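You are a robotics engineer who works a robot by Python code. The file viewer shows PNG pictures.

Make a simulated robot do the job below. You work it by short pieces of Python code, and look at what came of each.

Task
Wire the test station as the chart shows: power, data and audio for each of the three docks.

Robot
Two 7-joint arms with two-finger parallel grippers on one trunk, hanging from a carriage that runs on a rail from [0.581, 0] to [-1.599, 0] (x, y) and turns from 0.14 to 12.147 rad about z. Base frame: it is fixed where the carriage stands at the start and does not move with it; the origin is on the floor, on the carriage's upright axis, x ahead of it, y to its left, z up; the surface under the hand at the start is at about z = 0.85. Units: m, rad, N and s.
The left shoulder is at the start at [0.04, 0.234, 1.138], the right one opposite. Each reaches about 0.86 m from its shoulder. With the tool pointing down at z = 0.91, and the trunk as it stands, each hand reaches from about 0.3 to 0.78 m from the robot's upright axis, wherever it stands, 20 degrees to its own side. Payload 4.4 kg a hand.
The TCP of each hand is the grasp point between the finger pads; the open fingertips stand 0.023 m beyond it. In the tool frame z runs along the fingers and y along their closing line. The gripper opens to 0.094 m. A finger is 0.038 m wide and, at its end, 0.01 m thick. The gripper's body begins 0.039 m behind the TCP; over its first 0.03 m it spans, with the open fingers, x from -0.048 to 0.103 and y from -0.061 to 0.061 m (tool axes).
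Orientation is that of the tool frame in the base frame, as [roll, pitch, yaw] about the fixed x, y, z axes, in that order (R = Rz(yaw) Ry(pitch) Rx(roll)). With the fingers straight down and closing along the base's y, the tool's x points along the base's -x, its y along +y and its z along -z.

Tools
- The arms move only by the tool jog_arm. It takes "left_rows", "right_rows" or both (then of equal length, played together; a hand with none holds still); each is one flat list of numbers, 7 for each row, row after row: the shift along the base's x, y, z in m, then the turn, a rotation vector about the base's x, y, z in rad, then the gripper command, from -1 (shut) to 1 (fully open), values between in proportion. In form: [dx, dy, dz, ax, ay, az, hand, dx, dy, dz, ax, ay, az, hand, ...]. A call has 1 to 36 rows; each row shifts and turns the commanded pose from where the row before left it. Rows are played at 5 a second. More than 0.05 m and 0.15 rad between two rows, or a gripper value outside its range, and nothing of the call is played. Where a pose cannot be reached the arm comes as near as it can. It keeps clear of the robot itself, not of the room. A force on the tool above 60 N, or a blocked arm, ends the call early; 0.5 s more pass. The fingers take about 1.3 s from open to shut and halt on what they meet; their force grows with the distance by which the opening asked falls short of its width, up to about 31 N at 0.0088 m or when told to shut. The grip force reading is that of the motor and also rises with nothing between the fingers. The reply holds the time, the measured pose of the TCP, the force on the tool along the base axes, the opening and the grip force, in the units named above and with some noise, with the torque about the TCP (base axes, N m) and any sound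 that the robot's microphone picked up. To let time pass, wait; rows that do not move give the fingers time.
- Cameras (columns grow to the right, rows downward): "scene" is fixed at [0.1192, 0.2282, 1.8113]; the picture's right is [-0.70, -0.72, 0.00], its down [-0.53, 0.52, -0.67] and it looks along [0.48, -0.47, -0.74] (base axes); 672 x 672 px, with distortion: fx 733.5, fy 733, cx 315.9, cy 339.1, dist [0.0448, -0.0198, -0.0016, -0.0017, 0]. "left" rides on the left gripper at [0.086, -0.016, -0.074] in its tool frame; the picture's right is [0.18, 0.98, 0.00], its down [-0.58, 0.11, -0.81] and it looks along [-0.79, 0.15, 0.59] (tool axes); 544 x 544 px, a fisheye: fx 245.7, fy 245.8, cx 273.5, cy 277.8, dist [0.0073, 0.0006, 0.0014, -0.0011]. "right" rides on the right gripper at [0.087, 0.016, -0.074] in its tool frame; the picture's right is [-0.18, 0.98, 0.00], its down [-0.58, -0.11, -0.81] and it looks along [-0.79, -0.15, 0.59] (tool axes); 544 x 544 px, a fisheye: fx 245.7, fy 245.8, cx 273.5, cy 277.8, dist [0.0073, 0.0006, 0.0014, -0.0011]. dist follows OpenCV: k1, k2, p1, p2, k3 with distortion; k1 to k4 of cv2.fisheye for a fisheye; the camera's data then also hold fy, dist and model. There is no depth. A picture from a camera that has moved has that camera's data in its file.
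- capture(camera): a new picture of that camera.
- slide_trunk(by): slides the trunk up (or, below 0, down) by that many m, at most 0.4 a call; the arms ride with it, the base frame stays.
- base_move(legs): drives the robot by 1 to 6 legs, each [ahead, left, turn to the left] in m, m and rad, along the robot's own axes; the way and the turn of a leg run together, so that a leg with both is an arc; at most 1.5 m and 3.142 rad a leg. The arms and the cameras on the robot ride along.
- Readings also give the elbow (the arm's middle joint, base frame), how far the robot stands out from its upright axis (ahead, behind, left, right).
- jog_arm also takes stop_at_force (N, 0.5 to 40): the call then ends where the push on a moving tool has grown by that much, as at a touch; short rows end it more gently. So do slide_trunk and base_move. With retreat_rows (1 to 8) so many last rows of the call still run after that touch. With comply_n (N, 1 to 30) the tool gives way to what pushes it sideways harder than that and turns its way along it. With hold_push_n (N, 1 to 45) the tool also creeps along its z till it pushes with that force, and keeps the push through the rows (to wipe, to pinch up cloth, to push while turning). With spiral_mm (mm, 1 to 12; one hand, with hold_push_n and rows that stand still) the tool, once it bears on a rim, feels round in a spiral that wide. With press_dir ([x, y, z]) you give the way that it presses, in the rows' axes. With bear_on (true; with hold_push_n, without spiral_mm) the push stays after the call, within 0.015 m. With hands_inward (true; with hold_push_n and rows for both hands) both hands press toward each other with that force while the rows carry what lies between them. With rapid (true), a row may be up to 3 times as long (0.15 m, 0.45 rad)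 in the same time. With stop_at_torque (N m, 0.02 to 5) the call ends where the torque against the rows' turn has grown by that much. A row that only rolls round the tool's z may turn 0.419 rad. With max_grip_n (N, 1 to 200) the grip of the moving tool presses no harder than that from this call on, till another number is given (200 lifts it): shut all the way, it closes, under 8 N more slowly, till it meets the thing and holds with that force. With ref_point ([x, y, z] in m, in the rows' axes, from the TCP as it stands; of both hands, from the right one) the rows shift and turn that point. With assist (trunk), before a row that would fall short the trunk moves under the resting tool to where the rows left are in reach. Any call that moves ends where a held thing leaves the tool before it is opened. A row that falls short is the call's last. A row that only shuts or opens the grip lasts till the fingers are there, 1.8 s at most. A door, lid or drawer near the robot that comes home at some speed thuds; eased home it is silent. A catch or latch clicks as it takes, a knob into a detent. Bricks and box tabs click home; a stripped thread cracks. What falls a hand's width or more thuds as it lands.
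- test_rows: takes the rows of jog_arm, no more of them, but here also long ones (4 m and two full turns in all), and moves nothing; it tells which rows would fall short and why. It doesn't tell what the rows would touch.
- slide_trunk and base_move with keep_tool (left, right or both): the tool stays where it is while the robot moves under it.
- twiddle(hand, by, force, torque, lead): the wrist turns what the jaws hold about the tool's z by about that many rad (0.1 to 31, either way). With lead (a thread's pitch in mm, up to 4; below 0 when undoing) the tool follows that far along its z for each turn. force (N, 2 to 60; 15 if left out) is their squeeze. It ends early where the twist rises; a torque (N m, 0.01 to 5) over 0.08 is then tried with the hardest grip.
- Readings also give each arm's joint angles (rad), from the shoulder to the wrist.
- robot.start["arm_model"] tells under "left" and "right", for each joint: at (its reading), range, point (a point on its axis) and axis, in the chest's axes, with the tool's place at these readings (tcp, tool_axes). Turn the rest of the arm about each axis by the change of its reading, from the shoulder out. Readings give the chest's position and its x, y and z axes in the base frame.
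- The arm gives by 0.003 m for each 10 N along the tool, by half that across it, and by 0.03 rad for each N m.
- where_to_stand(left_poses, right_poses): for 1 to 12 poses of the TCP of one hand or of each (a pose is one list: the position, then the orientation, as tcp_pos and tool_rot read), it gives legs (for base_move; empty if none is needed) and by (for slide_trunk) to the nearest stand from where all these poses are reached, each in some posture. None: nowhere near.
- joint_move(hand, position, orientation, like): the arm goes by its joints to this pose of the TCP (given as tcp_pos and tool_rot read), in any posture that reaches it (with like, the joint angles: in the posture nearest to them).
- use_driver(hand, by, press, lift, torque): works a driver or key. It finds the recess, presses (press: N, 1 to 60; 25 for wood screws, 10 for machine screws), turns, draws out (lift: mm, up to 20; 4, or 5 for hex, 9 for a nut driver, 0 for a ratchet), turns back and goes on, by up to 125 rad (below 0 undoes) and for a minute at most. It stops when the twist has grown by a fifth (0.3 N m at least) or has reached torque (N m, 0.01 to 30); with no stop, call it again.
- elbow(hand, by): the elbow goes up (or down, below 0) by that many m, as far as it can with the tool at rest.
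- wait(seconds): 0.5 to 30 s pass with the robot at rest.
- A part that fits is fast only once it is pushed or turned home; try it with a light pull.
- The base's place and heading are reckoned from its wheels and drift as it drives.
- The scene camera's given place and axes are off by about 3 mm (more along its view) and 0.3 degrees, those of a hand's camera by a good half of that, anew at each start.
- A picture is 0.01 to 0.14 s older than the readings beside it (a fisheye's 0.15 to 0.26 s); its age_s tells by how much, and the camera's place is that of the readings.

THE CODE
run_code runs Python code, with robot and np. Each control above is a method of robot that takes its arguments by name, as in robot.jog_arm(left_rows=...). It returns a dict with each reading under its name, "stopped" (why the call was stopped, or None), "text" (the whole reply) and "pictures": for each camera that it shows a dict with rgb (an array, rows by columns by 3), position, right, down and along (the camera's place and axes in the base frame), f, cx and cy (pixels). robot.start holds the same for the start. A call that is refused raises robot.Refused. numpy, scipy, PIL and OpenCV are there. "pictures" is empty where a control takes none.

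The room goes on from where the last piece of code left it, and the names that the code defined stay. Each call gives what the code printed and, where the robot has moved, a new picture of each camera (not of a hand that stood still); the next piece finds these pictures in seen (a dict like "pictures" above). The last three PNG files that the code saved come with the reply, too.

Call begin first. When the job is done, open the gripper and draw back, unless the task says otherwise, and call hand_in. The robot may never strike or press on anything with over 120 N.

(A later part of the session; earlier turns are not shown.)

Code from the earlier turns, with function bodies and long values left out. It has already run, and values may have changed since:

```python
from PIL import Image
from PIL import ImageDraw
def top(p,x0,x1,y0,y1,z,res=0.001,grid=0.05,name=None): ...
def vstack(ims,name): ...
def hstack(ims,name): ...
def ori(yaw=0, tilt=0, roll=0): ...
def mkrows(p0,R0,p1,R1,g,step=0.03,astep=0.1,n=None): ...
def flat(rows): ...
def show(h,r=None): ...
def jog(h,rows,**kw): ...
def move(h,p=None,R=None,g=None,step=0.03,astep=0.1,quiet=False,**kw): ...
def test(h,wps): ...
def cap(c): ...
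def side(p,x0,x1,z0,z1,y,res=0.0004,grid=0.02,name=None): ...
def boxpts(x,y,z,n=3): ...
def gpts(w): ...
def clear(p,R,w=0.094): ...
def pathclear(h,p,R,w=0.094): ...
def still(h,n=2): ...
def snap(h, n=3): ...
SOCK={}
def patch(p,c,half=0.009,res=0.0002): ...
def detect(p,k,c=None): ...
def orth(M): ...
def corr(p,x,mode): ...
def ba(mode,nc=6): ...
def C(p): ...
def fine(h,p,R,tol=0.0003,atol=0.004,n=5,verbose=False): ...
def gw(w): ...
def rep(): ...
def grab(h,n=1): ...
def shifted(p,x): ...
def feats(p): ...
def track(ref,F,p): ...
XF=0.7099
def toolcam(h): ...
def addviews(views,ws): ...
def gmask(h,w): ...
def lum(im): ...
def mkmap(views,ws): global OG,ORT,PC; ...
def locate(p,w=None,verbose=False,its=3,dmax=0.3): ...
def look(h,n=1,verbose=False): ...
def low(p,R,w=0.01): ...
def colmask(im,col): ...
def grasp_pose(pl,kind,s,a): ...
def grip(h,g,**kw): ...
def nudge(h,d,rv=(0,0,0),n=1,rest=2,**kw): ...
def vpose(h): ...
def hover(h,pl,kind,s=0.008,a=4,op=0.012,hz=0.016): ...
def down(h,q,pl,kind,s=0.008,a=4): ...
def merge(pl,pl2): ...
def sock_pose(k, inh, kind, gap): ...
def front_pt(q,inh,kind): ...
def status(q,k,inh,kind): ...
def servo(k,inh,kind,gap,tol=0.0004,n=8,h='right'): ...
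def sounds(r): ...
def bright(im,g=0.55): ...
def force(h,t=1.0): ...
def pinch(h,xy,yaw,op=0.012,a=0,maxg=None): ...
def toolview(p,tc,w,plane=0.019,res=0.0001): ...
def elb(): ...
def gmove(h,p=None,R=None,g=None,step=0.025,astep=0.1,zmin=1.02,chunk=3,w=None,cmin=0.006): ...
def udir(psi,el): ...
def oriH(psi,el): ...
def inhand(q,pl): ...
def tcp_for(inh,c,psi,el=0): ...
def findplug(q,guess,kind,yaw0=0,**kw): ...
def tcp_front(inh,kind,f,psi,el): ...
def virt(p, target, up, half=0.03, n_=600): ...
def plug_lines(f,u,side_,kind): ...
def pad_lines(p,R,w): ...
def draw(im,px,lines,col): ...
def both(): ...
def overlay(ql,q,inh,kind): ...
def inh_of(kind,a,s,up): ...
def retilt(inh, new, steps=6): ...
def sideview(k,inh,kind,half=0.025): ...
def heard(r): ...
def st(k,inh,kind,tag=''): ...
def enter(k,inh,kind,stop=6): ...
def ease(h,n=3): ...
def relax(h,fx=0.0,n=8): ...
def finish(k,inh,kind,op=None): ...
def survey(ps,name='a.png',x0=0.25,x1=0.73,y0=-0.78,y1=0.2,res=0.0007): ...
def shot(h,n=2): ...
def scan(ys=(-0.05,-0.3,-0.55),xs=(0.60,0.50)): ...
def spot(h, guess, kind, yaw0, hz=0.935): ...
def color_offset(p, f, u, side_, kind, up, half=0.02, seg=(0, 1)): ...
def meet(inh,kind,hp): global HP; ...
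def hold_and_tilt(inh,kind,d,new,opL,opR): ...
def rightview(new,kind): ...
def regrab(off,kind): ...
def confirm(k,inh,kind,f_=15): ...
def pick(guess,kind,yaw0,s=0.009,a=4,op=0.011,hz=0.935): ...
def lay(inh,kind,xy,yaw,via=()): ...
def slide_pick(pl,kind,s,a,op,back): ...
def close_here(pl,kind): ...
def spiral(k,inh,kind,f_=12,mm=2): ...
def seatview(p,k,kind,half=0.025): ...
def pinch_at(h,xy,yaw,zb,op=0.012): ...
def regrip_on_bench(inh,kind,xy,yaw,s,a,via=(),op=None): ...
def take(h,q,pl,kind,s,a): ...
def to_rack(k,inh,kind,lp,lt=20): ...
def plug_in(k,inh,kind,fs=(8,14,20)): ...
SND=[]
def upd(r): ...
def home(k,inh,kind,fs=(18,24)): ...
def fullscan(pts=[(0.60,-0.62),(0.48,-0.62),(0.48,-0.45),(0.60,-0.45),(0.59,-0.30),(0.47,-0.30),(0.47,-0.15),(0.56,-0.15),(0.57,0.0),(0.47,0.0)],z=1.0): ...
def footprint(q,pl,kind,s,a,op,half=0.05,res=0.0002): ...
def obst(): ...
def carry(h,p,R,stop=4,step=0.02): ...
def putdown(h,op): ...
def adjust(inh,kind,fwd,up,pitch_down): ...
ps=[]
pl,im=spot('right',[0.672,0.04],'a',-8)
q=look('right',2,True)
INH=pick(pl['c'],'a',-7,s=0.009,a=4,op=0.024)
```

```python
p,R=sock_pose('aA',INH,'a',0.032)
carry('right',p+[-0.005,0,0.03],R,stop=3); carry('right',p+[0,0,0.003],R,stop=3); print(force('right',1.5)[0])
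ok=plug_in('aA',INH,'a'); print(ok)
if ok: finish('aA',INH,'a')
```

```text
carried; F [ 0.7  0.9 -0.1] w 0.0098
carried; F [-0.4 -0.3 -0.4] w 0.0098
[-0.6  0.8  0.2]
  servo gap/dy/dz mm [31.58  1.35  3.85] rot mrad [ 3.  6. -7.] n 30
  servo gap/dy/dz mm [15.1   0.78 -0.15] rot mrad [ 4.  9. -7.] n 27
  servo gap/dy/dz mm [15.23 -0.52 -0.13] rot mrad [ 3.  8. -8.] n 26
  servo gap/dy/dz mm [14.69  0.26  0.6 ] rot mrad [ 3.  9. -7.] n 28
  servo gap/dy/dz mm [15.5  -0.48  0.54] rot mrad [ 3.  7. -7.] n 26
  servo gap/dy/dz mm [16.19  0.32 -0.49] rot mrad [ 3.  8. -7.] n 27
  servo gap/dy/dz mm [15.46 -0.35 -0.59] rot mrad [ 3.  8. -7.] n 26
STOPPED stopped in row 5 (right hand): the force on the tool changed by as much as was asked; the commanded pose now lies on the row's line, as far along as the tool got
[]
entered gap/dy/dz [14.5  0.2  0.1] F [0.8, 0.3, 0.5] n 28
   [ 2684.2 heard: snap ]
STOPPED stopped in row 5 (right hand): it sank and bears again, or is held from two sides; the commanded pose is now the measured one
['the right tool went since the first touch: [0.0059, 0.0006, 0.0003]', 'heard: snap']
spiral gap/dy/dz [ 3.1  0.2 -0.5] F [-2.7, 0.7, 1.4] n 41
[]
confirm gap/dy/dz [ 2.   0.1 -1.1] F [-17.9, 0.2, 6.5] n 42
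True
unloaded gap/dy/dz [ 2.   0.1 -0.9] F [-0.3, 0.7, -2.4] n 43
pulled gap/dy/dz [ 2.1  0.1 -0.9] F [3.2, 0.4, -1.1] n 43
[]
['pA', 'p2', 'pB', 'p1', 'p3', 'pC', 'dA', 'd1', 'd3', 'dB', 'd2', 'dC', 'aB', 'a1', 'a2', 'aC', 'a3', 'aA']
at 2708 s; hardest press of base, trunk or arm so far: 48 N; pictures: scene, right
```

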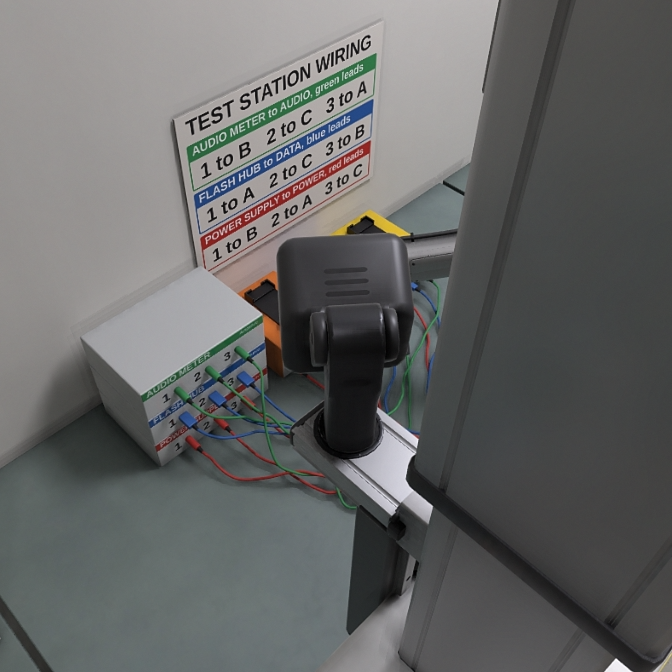

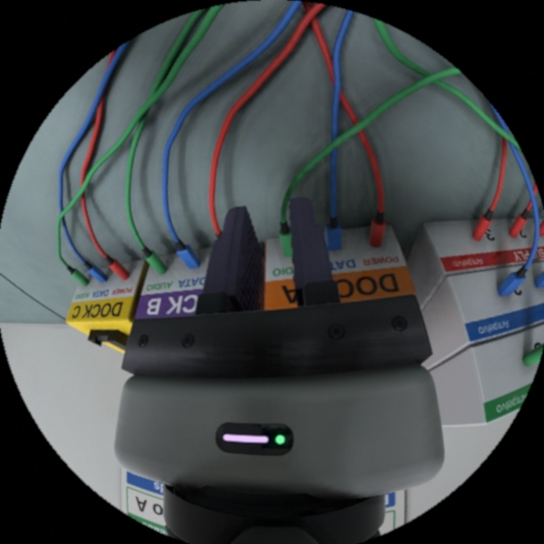

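```python
gmove('right',[0.62,-0.40,1.0],ori(30,0),g=1,step=0.04)
KIND={k:('p' if k[0]=='p' else 'a' if k[0]=='a' else 'A' if k[1] in '123' else 'C') for k in SOCK}
ims=[]
for y,(y0,y1) in [(-0.31,(-0.395,-0.27)),(-0.42,(-0.52,-0.395)),(-0.54,(-0.645,-0.52))]:
    gmove('right',[0.665,y,0.985],ori(90,-10),g=1,step=0.04); q=look('right',4,True); elb()
    im=bright(np.asarray(top(q,0.665,0.725,y0,y1,0.8714,res=0.0003,grid=None)),0.7); d=ImageDraw.Draw(im)
    for x in (XF,XF-0.026): d.line([(0,(0.725-x)/0.0003),(25,(0.725-x)/0.0003)],fill='yellow'); d.line([(im.width-25,(0.725-x)/0.0003),(im.width,(0.725-x)/0.0003)],fill='yellow')
    ims.append(im.resize((im.width*2,im.height*2),Image.BICUBIC))
vstack(ims,'a.png')
```

```text
locate: too few 0
elbows [0.3192, 0.5902, 1.1536] [0.4444, -0.5138, 1.2034]
locate: too few 0
elbows [0.3192, 0.5902, 1.1536] [0.3854, -0.5541, 1.1942]
locate: too few 0
elbows [0.3184, 0.592, 1.1529] [0.3482, -0.5761, 1.1828]
at 2718 s; hardest press of base, trunk or arm so far: 48 N; pictures: scene, right, a.png
```

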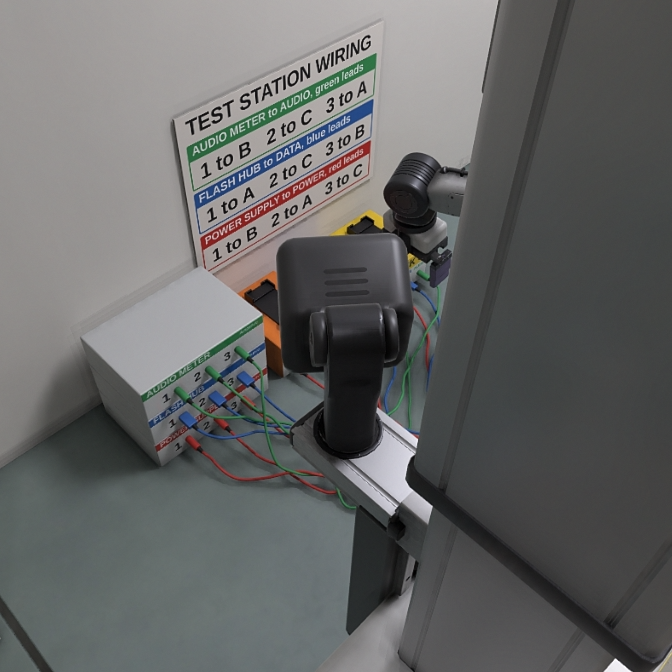

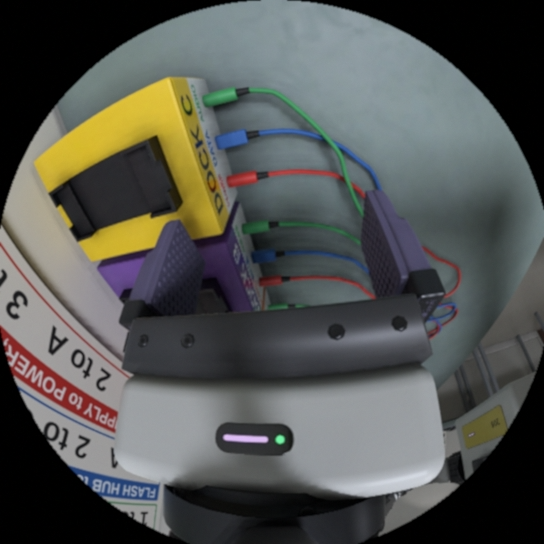

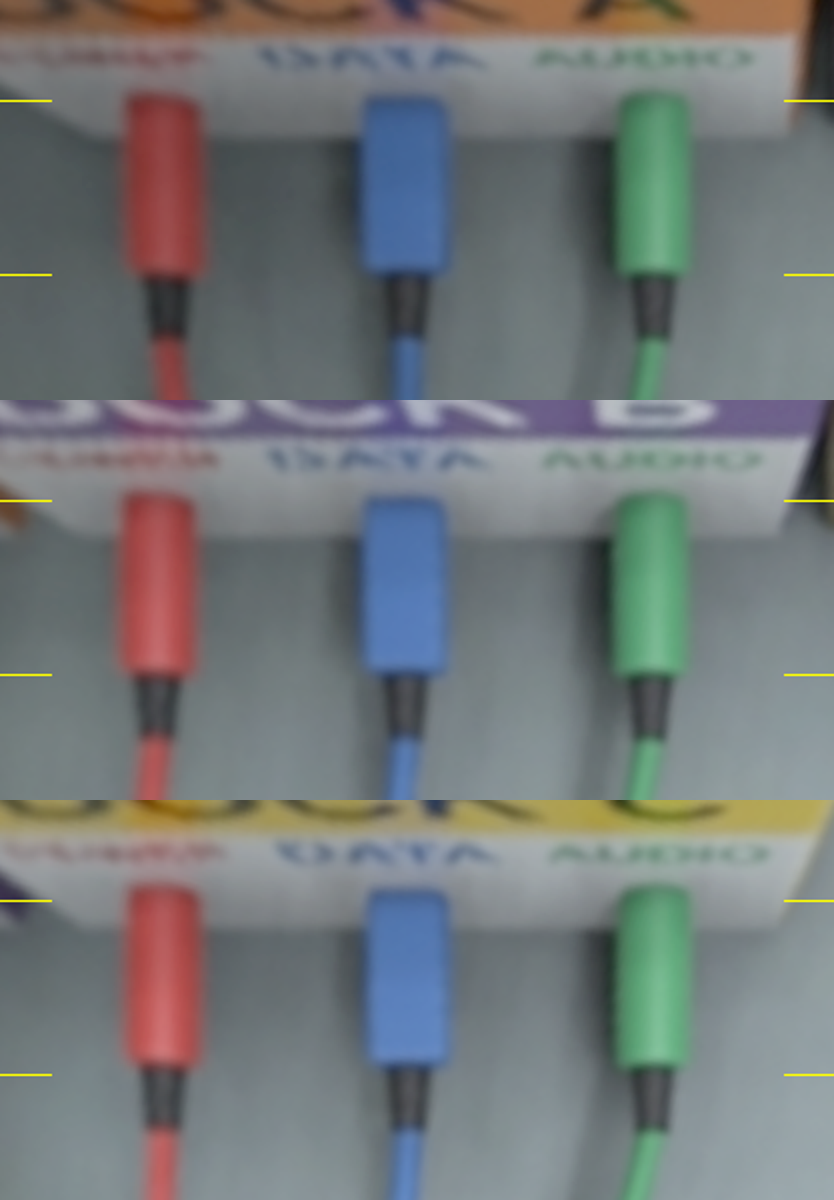

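```python
gmove('right',[0.58,-0.52,1.04],ori(0,-8),g=1,step=0.04)
gmove('left',[0.60,0.16,1.08],ori(-70,22),g=1,step=0.04); gmove('left',[0.652,0.035,1.0],ori(-85,20)); elb()
ql=look('left',4,True)
rows=[]
for r_ in 'adp':
    ims=[seatview(ql,r_+n,KIND[r_+n],0.025)[1].resize((400,400)) for n in '123']
    im=Image.new('RGB',(1200,400))
    for i,x in enumerate(ims): im.paste(x,(400*i,0))
    rows.append(im)
vstack(rows,'a.png')
```

```text
elbows [0.5333, 0.3922, 1.0802] [0.2854, -0.5992, 1.1703]
locate: too few 1
at 2731 s; hardest press of base, trunk or arm so far: 48 N; pictures: scene, right, left, a.png
```

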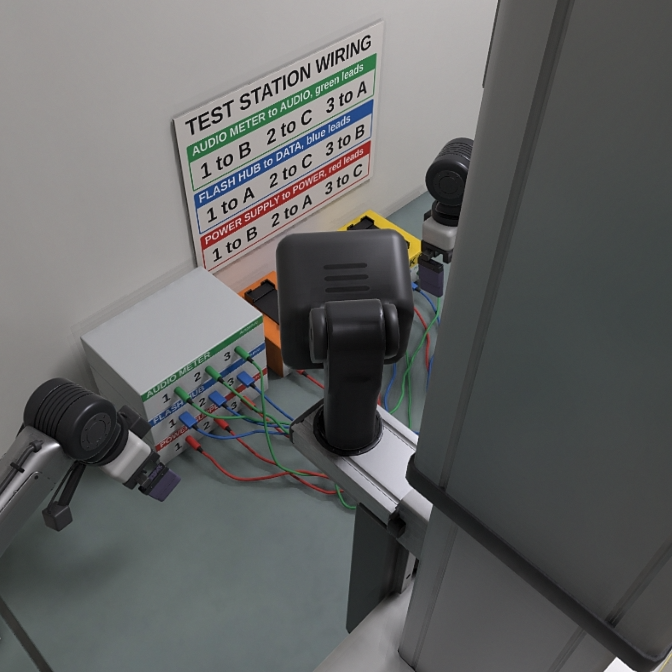

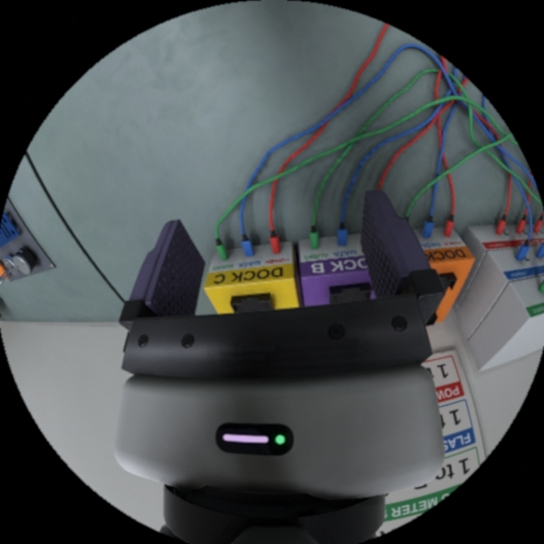

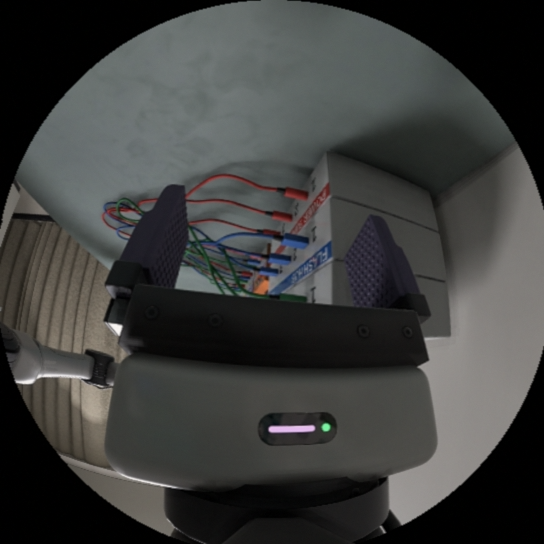

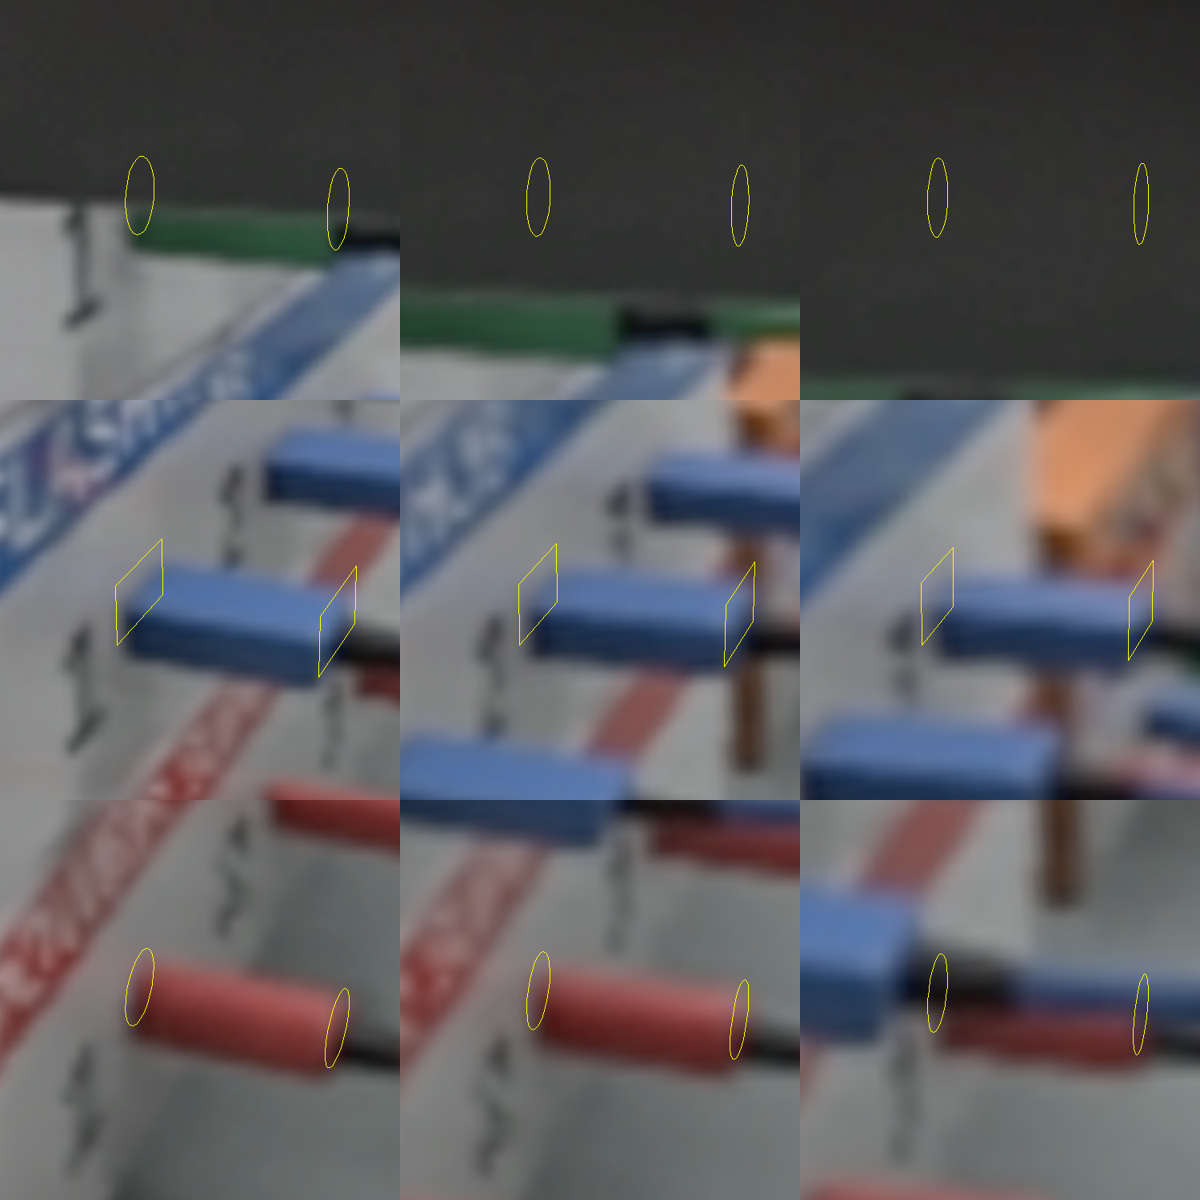

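```python
gmove('left',[0.645,0.02,1.075],ori(-85,22)); elb()
ql=look('left',4,True)
hstack([seatview(ql,'a'+n,'a',0.025)[1].resize((400,400)) for n in '123'],'a.png')
gmove('left',[0.58,0.18,1.10],ori(-55,18),step=0.04); gmove('left',[0.52,0.33,1.12],ori(-40,10),g=1,step=0.04)
gmove('right',[0.60,-0.31,1.09],ori(0,-20),g=1,step=0.04); pA_=shot('right',4); elb()
im=bright(np.asarray(top(pA_,0.36,0.70,-0.66,-0.03,0.875,res=0.0005,grid=None)),0.75); im.save('b.png')
```

```text
elbows [0.5455, 0.3717, 1.117] [0.2854, -0.5992, 1.1703]
locate n 4 med px 0.05 tcp shift mm [ 0.3 -0.6  1. ] rot mrad [-3.3 -1.4  0.1]
elbows [0.3199, 0.5891, 1.153] [0.4089, -0.5299, 1.2447]
at 2740 s; hardest press of base, trunk or arm so far: 48 N; pictures: scene, right, left, a.png, b.png
```

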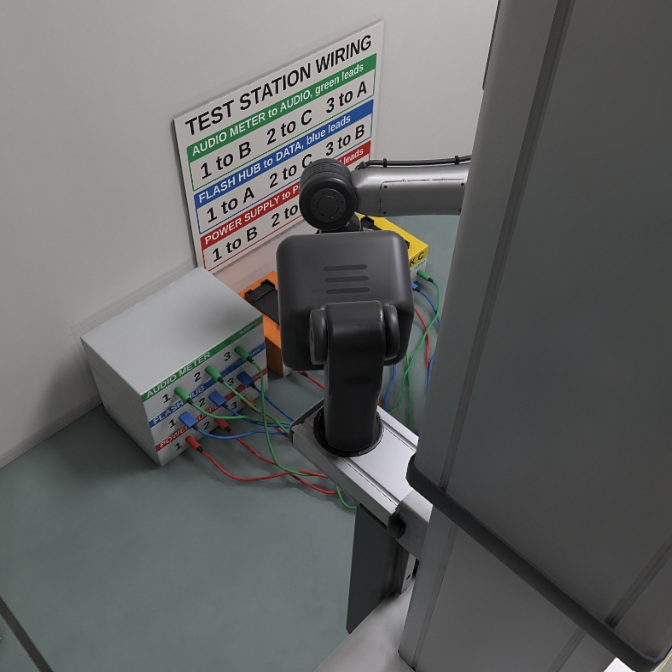

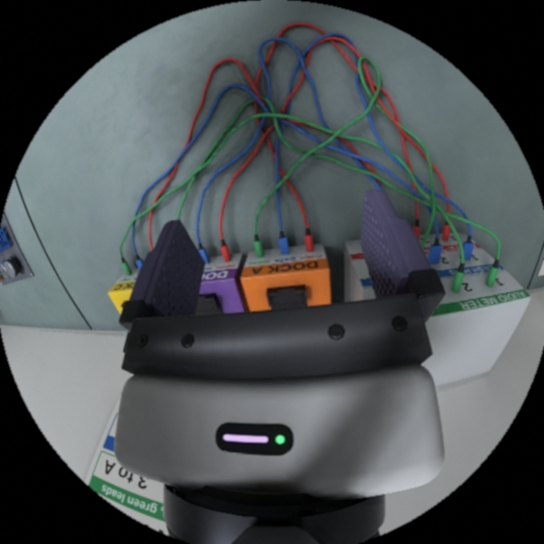

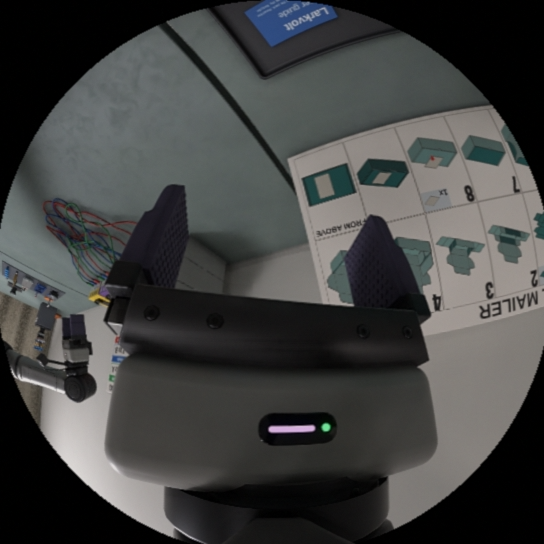

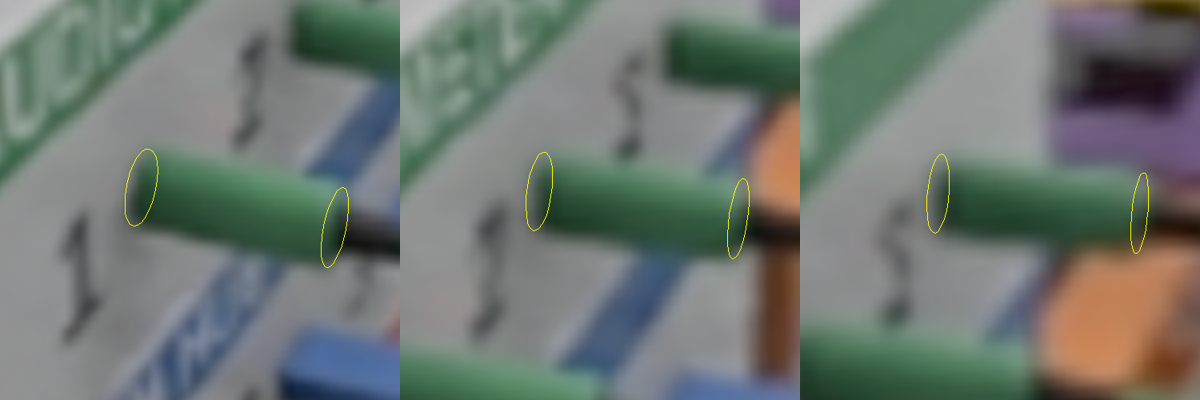

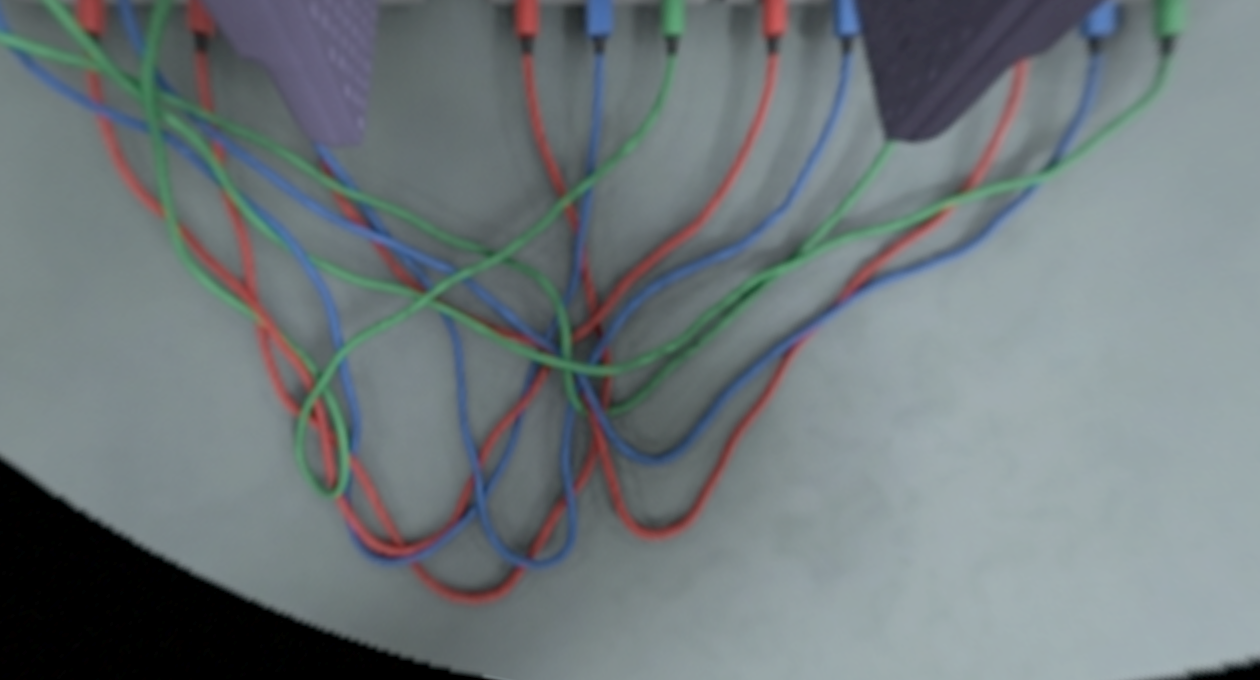

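```python
gmove('right',[0.52,-0.42,1.15],ori(0,-10),g=1,step=0.04)
n0=len(SND); upd(robot.wait(seconds=10)); print('sounds while waiting',SND[n0:]); print([s_ for s_ in SND if s_[0]>1490])
show('right'); show('left'); elb()
pf=shot('right',3); bright(np.rot90(pf['rgb'],2),0.8).crop((0,200,544,544)).resize((1088,688),Image.BICUBIC).save('a.png')
```

```text
sounds while waiting []
[(1495.7, 'heard: snap'), (1630.8, 'heard: snap'), (1823.2, 'heard: snap'), (1934.0, 'heard: snap'), (2031.3, 'heard: snap'), (2131.6, 'heard: snap'), (2328.2, 'heard: snap'), (2449.5, 'heard: snap'), (2571.2, 'heard: snap'), (2684.2, 'heard: snap')]
right p [0.5191, -0.4187, 1.1504] rot [-3.14, -0.178, 3.139] F [-0.2, 1.6, -0.5] w 0.0937 gf 0.1 stop None
left p [0.5211, 0.3301, 1.1197] rot [-3.139, 0.168, 2.44] F [1.0, 0.6, -0.1] w 0.0942 gf 0.1 stop None
elbows [0.3237, 0.5911, 1.1531] [0.292, -0.5918, 1.207]
at 2753 s; hardest press of base, trunk or arm so far: 48 N; pictures: scene, right, a.png
```

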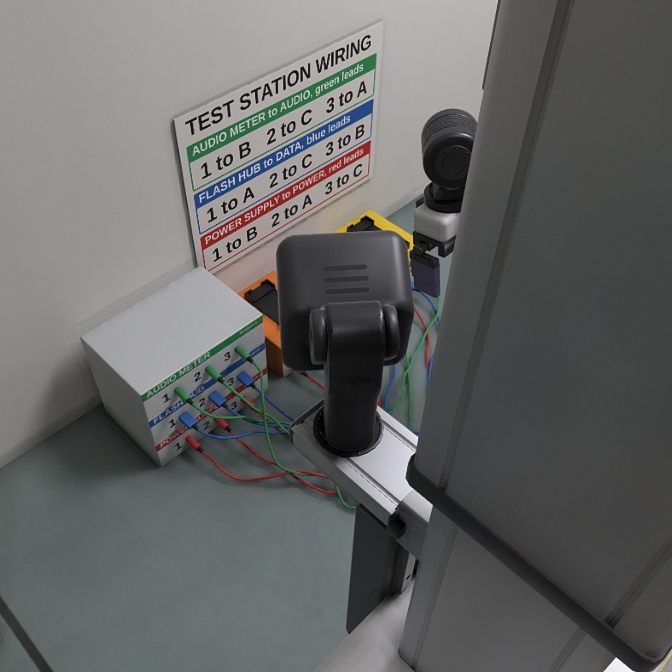

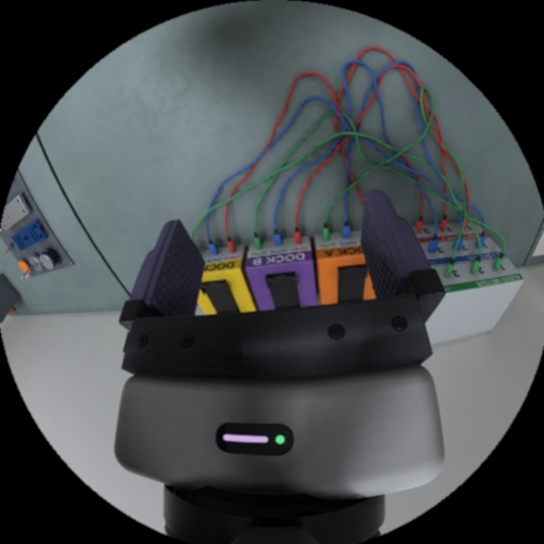

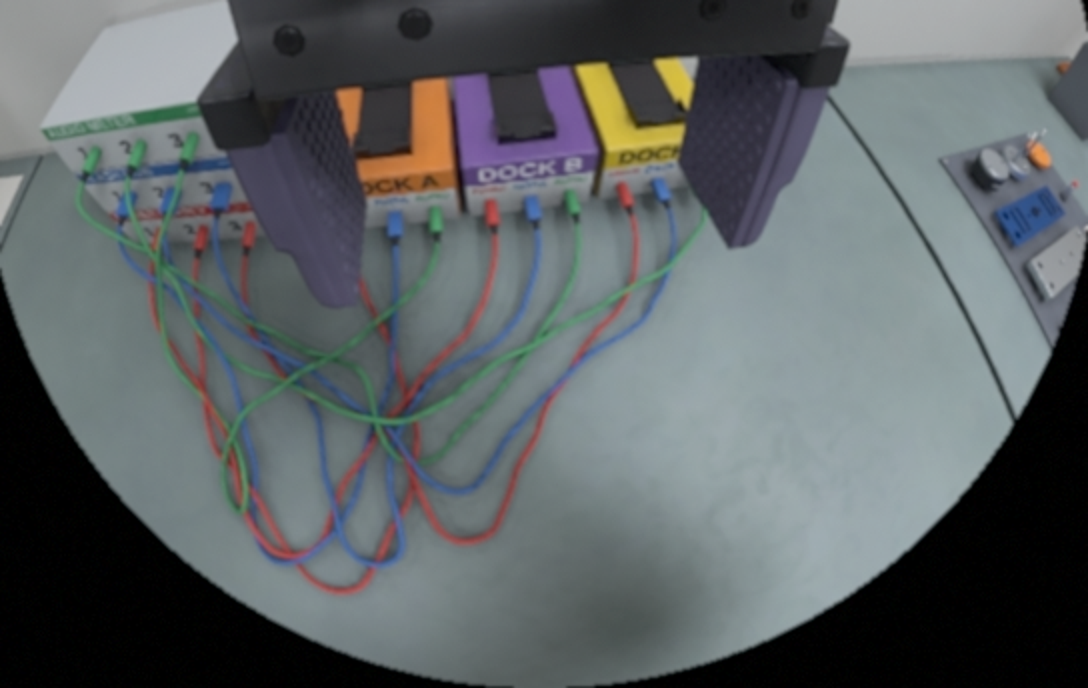

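Request:
hand_in()

```text
Handed in.
```

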